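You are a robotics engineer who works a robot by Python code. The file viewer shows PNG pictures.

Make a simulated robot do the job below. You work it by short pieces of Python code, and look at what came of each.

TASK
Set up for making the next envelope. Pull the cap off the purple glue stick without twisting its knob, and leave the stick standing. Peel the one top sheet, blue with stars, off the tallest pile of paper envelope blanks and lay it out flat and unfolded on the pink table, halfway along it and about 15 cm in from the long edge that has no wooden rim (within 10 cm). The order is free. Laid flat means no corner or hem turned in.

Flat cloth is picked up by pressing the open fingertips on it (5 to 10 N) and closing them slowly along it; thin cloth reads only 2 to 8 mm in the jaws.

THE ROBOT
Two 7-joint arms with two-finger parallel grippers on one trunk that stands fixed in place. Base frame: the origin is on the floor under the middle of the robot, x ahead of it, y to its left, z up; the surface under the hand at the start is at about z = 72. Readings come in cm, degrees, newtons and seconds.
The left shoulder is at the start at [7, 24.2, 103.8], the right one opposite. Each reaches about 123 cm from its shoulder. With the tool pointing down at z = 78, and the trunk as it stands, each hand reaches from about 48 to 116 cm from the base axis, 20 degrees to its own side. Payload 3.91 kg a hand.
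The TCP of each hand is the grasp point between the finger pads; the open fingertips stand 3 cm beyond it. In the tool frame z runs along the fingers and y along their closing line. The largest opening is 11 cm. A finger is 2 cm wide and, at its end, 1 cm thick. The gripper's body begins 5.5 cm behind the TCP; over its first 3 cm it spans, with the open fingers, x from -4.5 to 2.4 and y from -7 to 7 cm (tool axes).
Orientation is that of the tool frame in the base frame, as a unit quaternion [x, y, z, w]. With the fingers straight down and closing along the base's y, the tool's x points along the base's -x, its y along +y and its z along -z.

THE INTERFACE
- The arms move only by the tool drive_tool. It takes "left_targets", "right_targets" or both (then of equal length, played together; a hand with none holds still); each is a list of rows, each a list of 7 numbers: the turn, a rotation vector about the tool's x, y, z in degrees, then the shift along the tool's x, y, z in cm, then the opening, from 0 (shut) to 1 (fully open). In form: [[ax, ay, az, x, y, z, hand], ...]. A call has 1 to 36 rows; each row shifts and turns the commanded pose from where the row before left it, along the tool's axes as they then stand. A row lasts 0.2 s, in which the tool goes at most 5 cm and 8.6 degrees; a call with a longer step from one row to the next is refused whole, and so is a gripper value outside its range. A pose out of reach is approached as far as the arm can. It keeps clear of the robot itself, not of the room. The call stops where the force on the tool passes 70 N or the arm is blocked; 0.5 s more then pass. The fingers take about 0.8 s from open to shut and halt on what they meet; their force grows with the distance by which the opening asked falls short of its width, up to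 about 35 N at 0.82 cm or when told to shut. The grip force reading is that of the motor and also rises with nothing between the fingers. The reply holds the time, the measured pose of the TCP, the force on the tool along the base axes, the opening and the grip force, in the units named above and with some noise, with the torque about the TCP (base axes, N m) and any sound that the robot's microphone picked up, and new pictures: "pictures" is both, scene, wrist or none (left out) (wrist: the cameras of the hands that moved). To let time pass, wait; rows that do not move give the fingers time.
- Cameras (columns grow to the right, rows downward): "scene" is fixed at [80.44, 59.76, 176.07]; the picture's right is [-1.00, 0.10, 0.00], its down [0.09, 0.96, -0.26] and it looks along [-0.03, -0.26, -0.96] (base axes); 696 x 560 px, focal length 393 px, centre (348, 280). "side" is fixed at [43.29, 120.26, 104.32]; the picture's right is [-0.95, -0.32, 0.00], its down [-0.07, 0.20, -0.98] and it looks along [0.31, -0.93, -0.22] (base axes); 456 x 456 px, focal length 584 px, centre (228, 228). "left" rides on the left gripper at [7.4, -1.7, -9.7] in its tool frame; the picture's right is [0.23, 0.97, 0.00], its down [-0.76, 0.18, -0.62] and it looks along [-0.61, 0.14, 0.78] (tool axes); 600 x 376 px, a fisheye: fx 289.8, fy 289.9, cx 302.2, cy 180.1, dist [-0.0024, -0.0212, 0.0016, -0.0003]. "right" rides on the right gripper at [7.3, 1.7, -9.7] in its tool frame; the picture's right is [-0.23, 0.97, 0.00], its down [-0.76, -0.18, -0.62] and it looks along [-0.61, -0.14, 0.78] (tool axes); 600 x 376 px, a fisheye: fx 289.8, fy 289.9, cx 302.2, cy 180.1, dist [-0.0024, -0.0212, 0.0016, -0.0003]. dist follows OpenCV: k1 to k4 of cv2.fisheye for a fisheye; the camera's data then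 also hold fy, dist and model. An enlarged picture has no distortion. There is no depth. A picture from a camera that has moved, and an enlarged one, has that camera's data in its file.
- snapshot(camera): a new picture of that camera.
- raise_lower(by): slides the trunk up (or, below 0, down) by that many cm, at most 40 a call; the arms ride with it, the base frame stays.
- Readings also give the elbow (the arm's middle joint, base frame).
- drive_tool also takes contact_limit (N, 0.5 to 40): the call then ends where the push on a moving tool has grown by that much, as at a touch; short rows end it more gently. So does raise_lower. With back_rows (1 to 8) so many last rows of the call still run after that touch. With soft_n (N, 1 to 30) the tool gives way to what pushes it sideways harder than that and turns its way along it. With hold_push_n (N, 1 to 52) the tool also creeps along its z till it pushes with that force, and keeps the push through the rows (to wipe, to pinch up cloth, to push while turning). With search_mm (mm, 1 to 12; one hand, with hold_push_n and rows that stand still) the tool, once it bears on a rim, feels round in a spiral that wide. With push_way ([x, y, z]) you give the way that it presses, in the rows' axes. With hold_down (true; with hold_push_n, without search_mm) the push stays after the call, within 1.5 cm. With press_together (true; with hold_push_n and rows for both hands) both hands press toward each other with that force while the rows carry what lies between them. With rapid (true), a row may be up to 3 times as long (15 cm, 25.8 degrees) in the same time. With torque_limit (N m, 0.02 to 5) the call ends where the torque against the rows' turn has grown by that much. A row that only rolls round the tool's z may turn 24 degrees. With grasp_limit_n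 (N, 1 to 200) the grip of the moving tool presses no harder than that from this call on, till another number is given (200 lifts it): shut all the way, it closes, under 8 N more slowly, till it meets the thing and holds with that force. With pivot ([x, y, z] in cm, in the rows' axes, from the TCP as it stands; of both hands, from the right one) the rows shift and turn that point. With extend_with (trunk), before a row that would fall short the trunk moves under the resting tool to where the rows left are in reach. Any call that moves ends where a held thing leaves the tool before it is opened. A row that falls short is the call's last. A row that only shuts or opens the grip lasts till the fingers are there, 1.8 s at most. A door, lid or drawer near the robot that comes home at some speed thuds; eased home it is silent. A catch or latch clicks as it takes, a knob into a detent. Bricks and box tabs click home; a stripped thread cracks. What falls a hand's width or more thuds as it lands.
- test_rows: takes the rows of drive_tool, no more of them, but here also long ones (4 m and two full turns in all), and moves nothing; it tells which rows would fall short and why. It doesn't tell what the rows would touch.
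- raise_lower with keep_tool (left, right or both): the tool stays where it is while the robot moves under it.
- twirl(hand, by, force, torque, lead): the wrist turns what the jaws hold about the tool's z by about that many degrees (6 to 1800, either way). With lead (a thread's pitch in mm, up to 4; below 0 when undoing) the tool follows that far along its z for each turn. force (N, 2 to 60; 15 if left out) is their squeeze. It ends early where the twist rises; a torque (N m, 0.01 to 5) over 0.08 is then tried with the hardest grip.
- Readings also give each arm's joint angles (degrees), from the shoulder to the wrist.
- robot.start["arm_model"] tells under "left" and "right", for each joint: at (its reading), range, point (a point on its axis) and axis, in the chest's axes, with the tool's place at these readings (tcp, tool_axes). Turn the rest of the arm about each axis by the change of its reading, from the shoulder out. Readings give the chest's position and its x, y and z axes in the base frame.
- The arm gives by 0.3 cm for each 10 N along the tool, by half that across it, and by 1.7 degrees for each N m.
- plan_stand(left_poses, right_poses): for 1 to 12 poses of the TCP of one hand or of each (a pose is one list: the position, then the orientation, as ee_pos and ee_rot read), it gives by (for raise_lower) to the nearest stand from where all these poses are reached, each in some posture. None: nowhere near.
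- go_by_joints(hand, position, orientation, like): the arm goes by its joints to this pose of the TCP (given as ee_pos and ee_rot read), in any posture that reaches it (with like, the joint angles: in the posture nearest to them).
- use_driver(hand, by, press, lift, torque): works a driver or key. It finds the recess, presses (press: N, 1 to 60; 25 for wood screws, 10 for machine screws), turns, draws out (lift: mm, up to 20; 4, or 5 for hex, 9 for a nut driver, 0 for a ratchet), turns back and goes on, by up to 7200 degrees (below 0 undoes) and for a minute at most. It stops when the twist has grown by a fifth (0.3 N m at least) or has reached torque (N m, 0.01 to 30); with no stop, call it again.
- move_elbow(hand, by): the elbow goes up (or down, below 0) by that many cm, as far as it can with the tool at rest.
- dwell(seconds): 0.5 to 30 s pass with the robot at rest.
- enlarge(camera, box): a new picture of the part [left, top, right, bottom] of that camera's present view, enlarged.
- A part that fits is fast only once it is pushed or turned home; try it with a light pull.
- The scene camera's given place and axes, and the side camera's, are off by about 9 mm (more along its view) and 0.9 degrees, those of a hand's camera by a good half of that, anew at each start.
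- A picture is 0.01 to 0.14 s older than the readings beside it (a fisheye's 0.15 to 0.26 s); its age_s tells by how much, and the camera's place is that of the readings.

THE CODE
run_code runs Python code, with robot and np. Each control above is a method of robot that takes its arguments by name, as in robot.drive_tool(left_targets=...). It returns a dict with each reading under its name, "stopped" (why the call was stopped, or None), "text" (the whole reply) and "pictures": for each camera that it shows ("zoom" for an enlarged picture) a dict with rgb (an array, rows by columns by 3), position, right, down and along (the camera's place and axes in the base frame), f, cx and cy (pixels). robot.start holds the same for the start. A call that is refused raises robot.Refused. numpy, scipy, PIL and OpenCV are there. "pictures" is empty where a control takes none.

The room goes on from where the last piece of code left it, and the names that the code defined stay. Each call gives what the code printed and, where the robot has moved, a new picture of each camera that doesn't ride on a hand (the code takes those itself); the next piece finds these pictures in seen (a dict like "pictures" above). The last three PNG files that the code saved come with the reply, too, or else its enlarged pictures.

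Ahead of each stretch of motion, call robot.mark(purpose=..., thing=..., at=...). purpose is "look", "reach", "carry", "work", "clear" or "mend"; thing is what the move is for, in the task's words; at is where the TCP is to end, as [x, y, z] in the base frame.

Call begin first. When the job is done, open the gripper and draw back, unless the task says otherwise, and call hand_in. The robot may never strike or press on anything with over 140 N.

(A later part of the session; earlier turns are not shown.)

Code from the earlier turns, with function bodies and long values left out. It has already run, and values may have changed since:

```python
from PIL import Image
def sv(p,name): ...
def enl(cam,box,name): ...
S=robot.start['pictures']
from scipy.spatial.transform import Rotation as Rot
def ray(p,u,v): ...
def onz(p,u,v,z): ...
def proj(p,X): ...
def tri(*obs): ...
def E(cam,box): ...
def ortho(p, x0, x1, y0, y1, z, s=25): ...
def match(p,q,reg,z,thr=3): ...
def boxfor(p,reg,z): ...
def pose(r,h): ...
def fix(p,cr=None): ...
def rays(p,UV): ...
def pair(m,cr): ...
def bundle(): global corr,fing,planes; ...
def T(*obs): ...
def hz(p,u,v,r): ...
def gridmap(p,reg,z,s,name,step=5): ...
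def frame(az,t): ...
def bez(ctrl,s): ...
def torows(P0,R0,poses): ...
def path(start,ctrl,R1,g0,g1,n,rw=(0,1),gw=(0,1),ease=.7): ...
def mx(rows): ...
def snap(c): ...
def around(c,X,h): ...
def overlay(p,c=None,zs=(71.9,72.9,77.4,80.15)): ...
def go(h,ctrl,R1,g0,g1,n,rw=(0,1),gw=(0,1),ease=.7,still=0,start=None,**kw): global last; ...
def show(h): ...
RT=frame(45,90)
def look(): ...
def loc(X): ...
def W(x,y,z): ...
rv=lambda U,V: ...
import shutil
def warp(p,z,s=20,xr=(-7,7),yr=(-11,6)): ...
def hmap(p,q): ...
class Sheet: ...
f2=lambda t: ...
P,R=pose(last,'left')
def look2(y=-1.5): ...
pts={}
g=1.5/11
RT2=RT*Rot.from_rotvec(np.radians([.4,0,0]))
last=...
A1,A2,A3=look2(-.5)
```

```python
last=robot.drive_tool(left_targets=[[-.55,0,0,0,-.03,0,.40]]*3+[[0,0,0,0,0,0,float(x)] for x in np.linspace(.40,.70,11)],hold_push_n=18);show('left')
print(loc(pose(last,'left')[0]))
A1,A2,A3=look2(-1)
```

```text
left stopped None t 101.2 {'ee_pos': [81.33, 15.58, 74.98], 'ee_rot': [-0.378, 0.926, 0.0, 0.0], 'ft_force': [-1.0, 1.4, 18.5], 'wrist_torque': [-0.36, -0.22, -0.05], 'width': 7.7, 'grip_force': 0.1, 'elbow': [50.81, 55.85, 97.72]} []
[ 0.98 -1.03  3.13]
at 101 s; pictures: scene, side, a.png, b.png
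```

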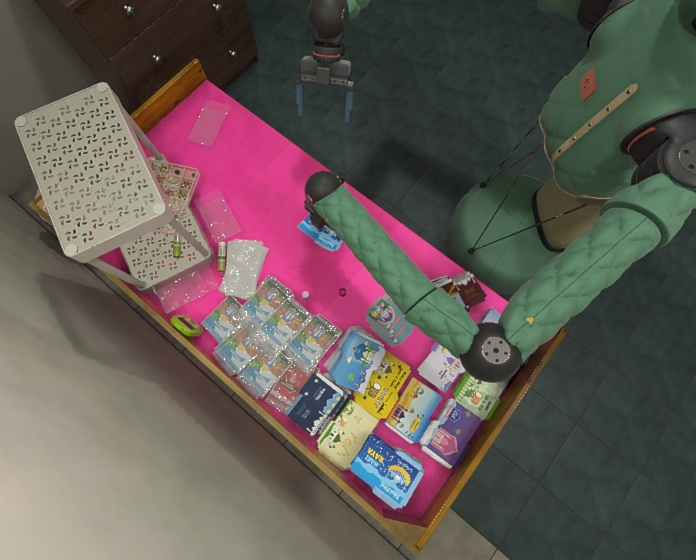

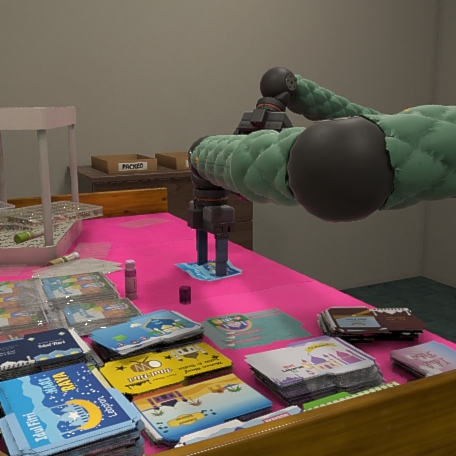

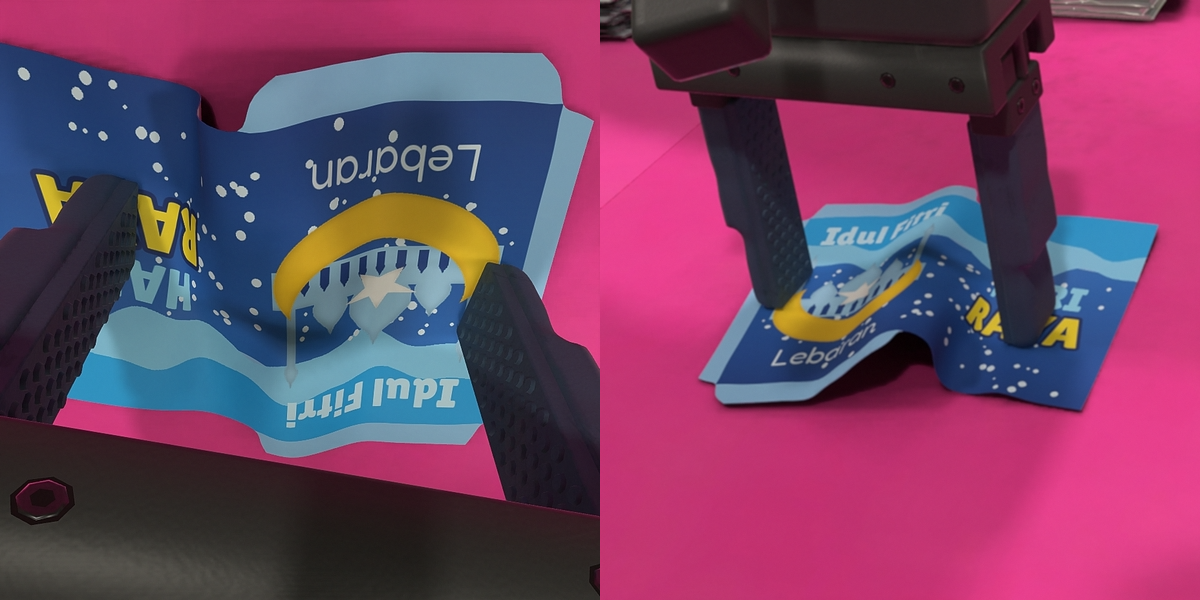

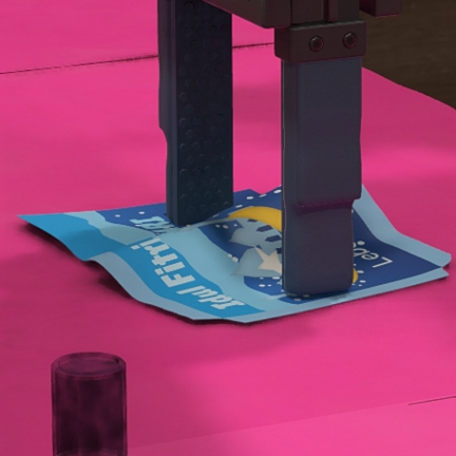

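```python
last=robot.drive_tool(left_targets=[[.36,0,0,0,.02,0,.70]]*2+[[0,0,0,0,0,0,float(x)] for x in np.linspace(.70,.88,7)],hold_push_n=18);show('left')
A1,A2,A3=look2(-1.5);shutil.copy('a.png','a0.png')
robot.mark(purpose='clear',thing='top sheet, blue with stars',at=list(map(float,W(0,-1,9))))
P,R=pose(last,'left')
go('left',[W(1,-1,7),W(0,-1,9)],RT,.88,.88,7,ease=1,start=(P-[0,0,.5],R))
A1,A2,A3=look2(-1.5);Hh,Cm=hmap(A1,A2)
```

```text
left stopped None t 103.2 {'ee_pos': [81.29, 15.62, 74.98], 'ee_rot': [-0.378, 0.926, 0.001, 0.002], 'ft_force': [-1.9, 4.1, 18.0], 'wrist_torque': [-0.32, -0.22, -0.02], 'width': 9.61, 'grip_force': 0.0, 'elbow': [50.59, 55.99, 97.78]} []
left stopped None t 105.1 {'ee_pos': [82.03, 16.43, 80.69], 'ee_rot': [-0.385, 0.923, 0.002, -0.003], 'ft_force': [0.0, -0.6, -0.1], 'wrist_torque': [0.0, -0.03, 0.02], 'width': 9.75, 'grip_force': 0.1, 'elbow': [50.7, 56.16, 100.77]} []
   y  -10   -9   -8   -7   -6   -5   -4   -3   -2   -1    0    1    2    3    4    5
   6    .    .    .    .    .    .    .    .    .    .  0.1  0.1  0.2  0.2    .    .
   5    .    .    .    .    .    .    .    .    .    .  0.0  0.1  0.2  0.2  0.1    .
   4    .    .    .    .    . -0.1    .    .    .    .  0.0  0.0  0.0  0.1  0.1    .
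   3    .    .    .    .    .    .    .    .    .    .  0.0 -0.0  0.0  0.0  0.1 -0.0
   2    .    .    .    .    .    .    .    .  1.0    .  0.1 -0.0 -0.0  0.0  0.0 -0.0
   1    .    .  1.6    .    .    .    .    .  1.0    .    . -0.0 -0.0 -0.0 -0.0 -0.0
   0  0.3    .    .    .    .    .    .    .    .    .    . -0.0 -0.1 -0.0 -0.0 -0.0
  -1  1.0    .    .    .    .    .    .    .    .    .    . -0.0 -0.1 -0.1 -0.0 -0.1
  -2    .    .    .    .  1.0    .    .  0.1  0.6    .    .  0.1 -0.1 -0.1 -0.0 -0.0
  -3    .    .  0.1    .  0.9    .    .  0.0  0.3  1.0    .    . -0.1 -0.1 -0.0 -0.0
  -4    .    .  0.3    .  0.7  0.4  0.1 -0.1  0.2  0.9    .    . -0.1 -0.0 -0.0    .
  -5    .    .    .  1.0  0.7  0.5  0.2 -0.0  0.2  0.8  0.9    .    .    .    .    .
  -6    .    .    .    .    .    .    .    .    .    .    .    .    .    .    .    .
at 105 s; pictures: scene, side, a0.png, a.png, b.png
```

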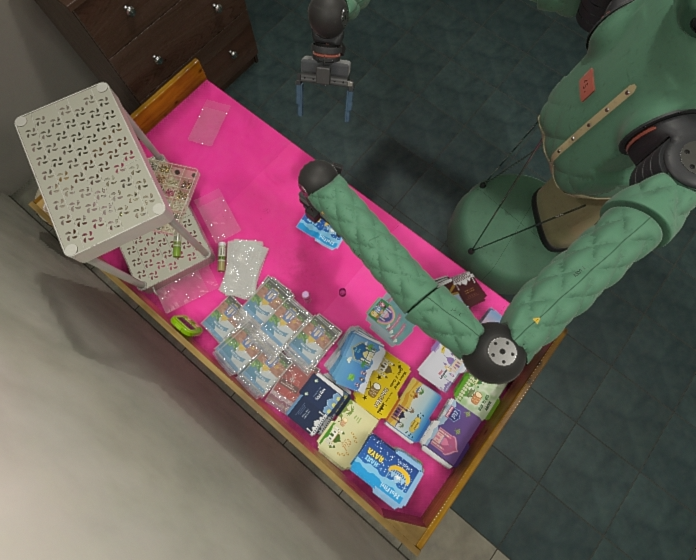

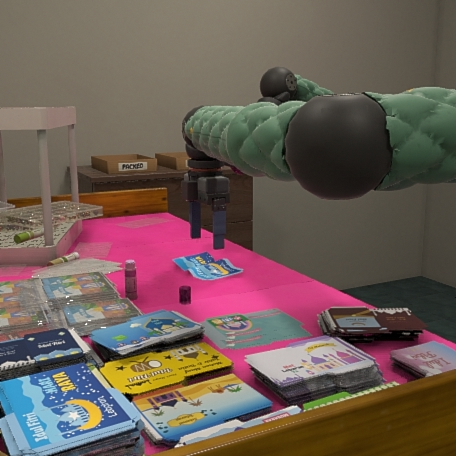

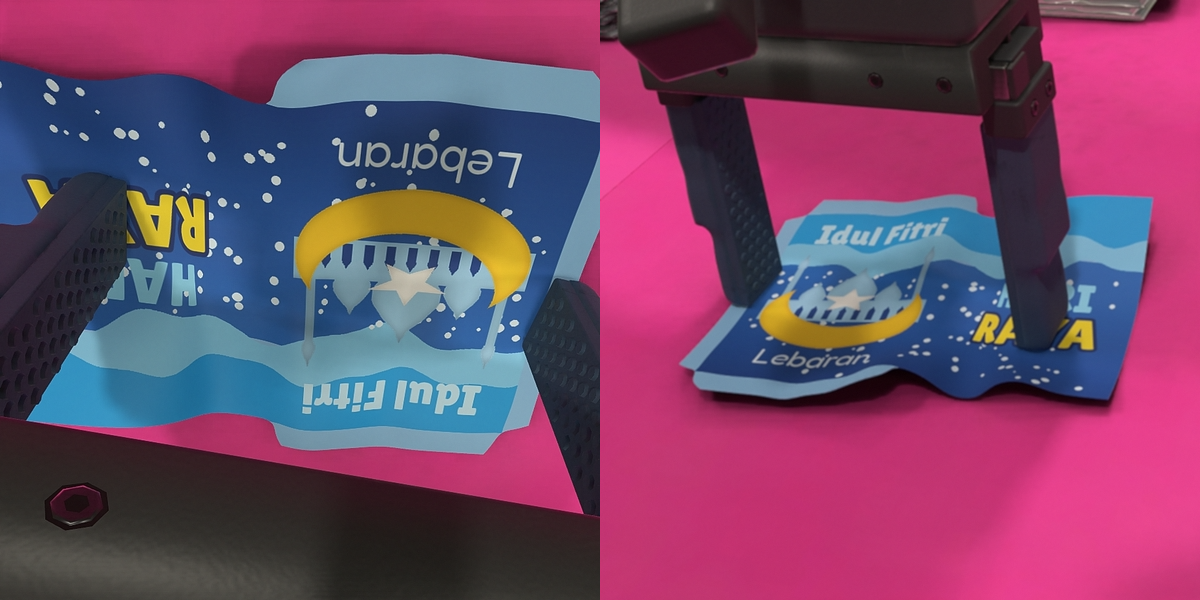

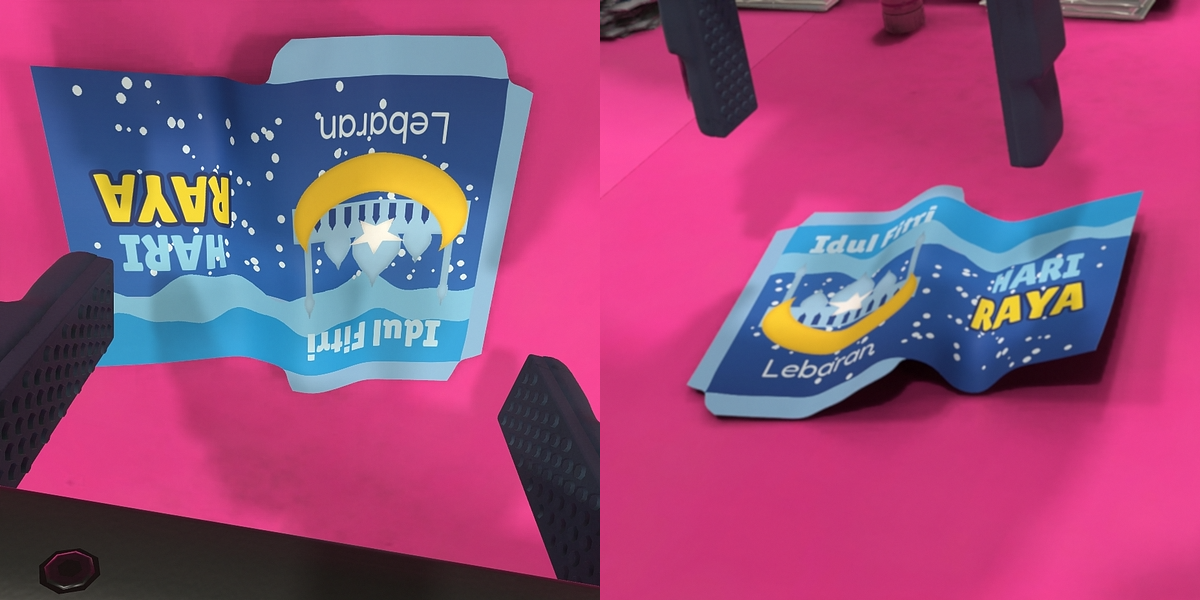

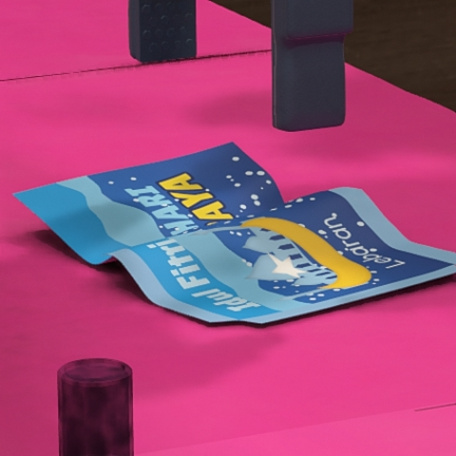

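```python
for n,obs in [('dark',[(A2,30,66),(A3,233,141),rv(1097,351)]),('light',[rv(1143,191),(A3,12,194)]),('flapN',[(A2,533,92),rv(686,385)]),('flapF',[(A2,481,354),rv(778,231),(A3,262,323)]),('ridgeN',[(A2,293,39),(A3,358,188)])]:
    X,e=T(*obs);pts[n]=X;print(n,loc(X),e)
print(np.linalg.norm((pts['dark']-pts['flapN'])[:2])/13.94,np.linalg.norm((pts['light']-pts['flapF'])[:2])/13.94,np.mean([pts[k] for k in('dark','light','flapN','flapF')],0))
```

```text
dark [ 3.54 -9.04  1.8 ] [0.12, 0.04, 0.08]
light [-4.75 -7.81  1.27] [0.04, 0.04]
flapN [5.74 3.3  0.23] [0.01, 0.01]
flapF [-1.93  5.03  0.12] [0.06, 0.07, 0.02]
ridgeN [ 5.36 -3.14  1.38] [0.05, 0.05]
0.8986893288064606 0.9426431275421491 [82.35 15.04 72.71]
at 105 s; pictures: none, as the robot has not moved
```

```python
end=np.array([60,28,100.])
robot.mark(purpose='clear',thing='top sheet, blue with stars',at=list(map(float,end)))
P,R=pose(last,'left')
go('left',[P+[-2,1,15],end],frame(20,90),.88,1,12,ease=.9)
K1=E('scene',[260,180,400,320]);sv(K1,'a.png');K2=E('side',[110,220,260,320]);sv(K2,'b.png')
now=snap('scene')
Image.fromarray(np.hstack([S['scene']['rgb'][60:540,120:580],now['rgb'][60:540,120:580]])).resize((1380,720),Image.LANCZOS).save('c.png')
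c=np.mean([pts[k] for k in('dark','light','flapN','flapF')],0)[:2]
c1=np.array([115.3,-38.5]);c2=np.array([26.2,51.2]);u=(c2-c1)/np.linalg.norm(c2-c1)
print('along from mid',(c-(c1+c2)/2)@u,'in from edge',(c-c1)@np.array([u[1],-u[0]]));show('right')
```

```text
left stopped None t 108.5 {'ee_pos': [60.2, 27.88, 100.14], 'ee_rot': [-0.171, 0.985, 0.001, -0.003], 'ft_force': [0.2, -0.1, -0.2], 'wrist_torque': [0.01, 0.0, 0.0], 'width': 10.79, 'grip_force': 0.0, 'elbow': [35.76, 70.28, 107.7]} []
along from mid -2.0113100171147016 in from edge 14.348723401928615
right stopped None t 108.5 {'ee_pos': [79.24, -8.19, 92.73], 'ee_rot': [-0.589, 0.75, 0.185, 0.237], 'ft_force': [0.2, -0.3, -0.1], 'wrist_torque': [0.03, -0.02, 0.0], 'width': 10.81, 'grip_force': 0.0, 'elbow': [48.18, -58.46, 94.83]} []
at 109 s; pictures: scene, side, a.png, b.png, c.png
```

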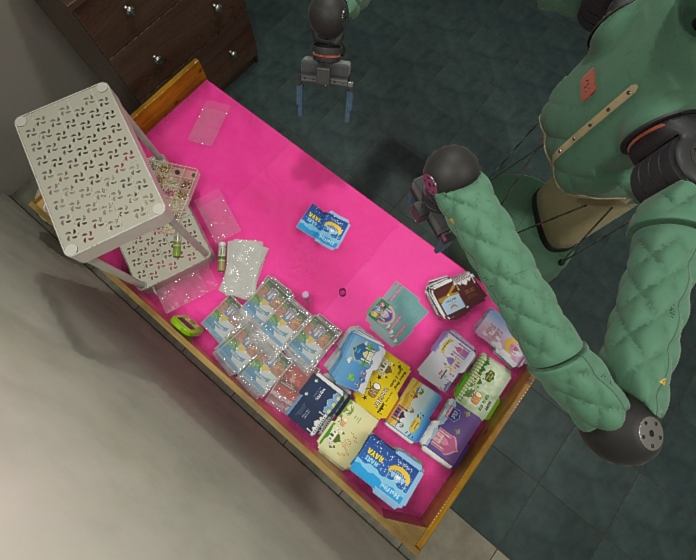

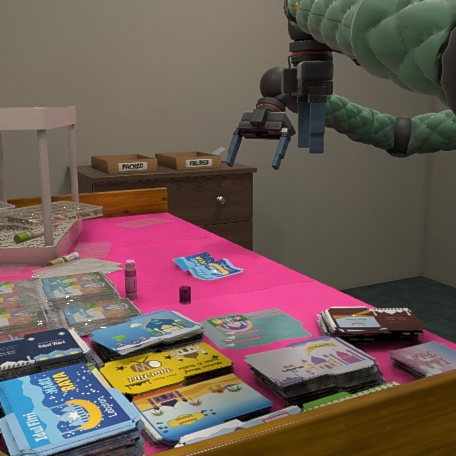

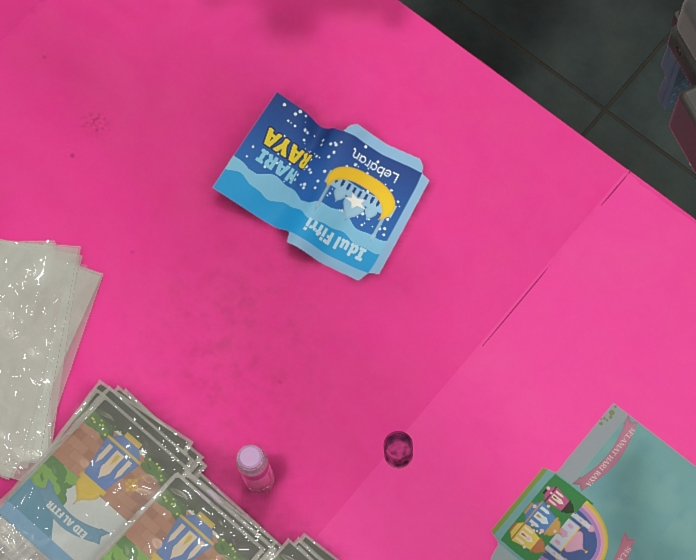

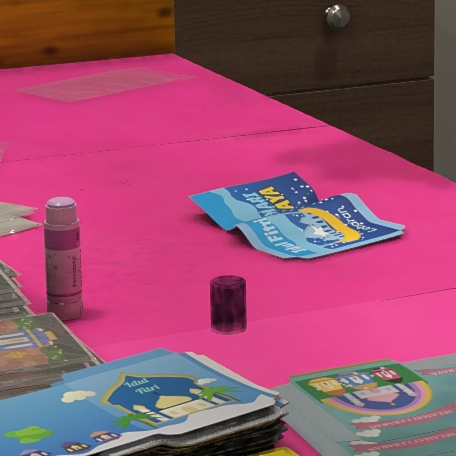

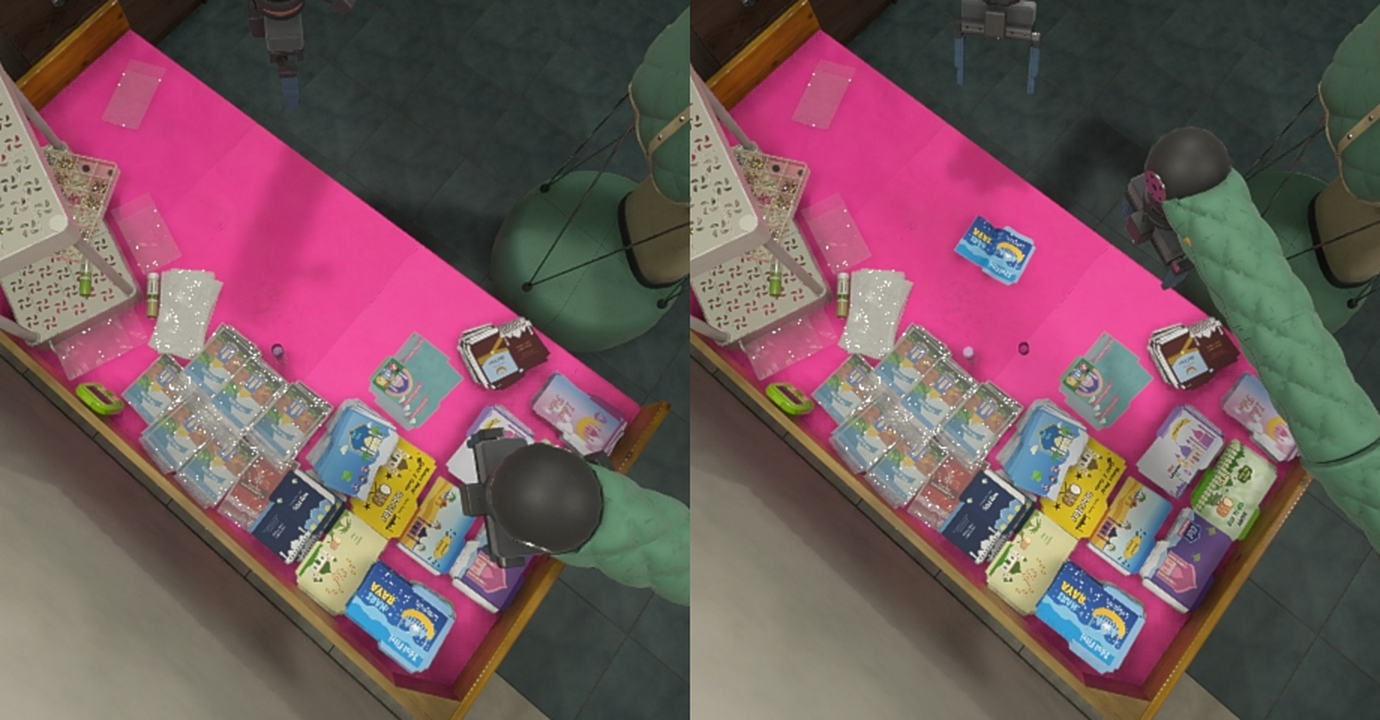

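Request:
hand_in()

```text
Handed in.
```

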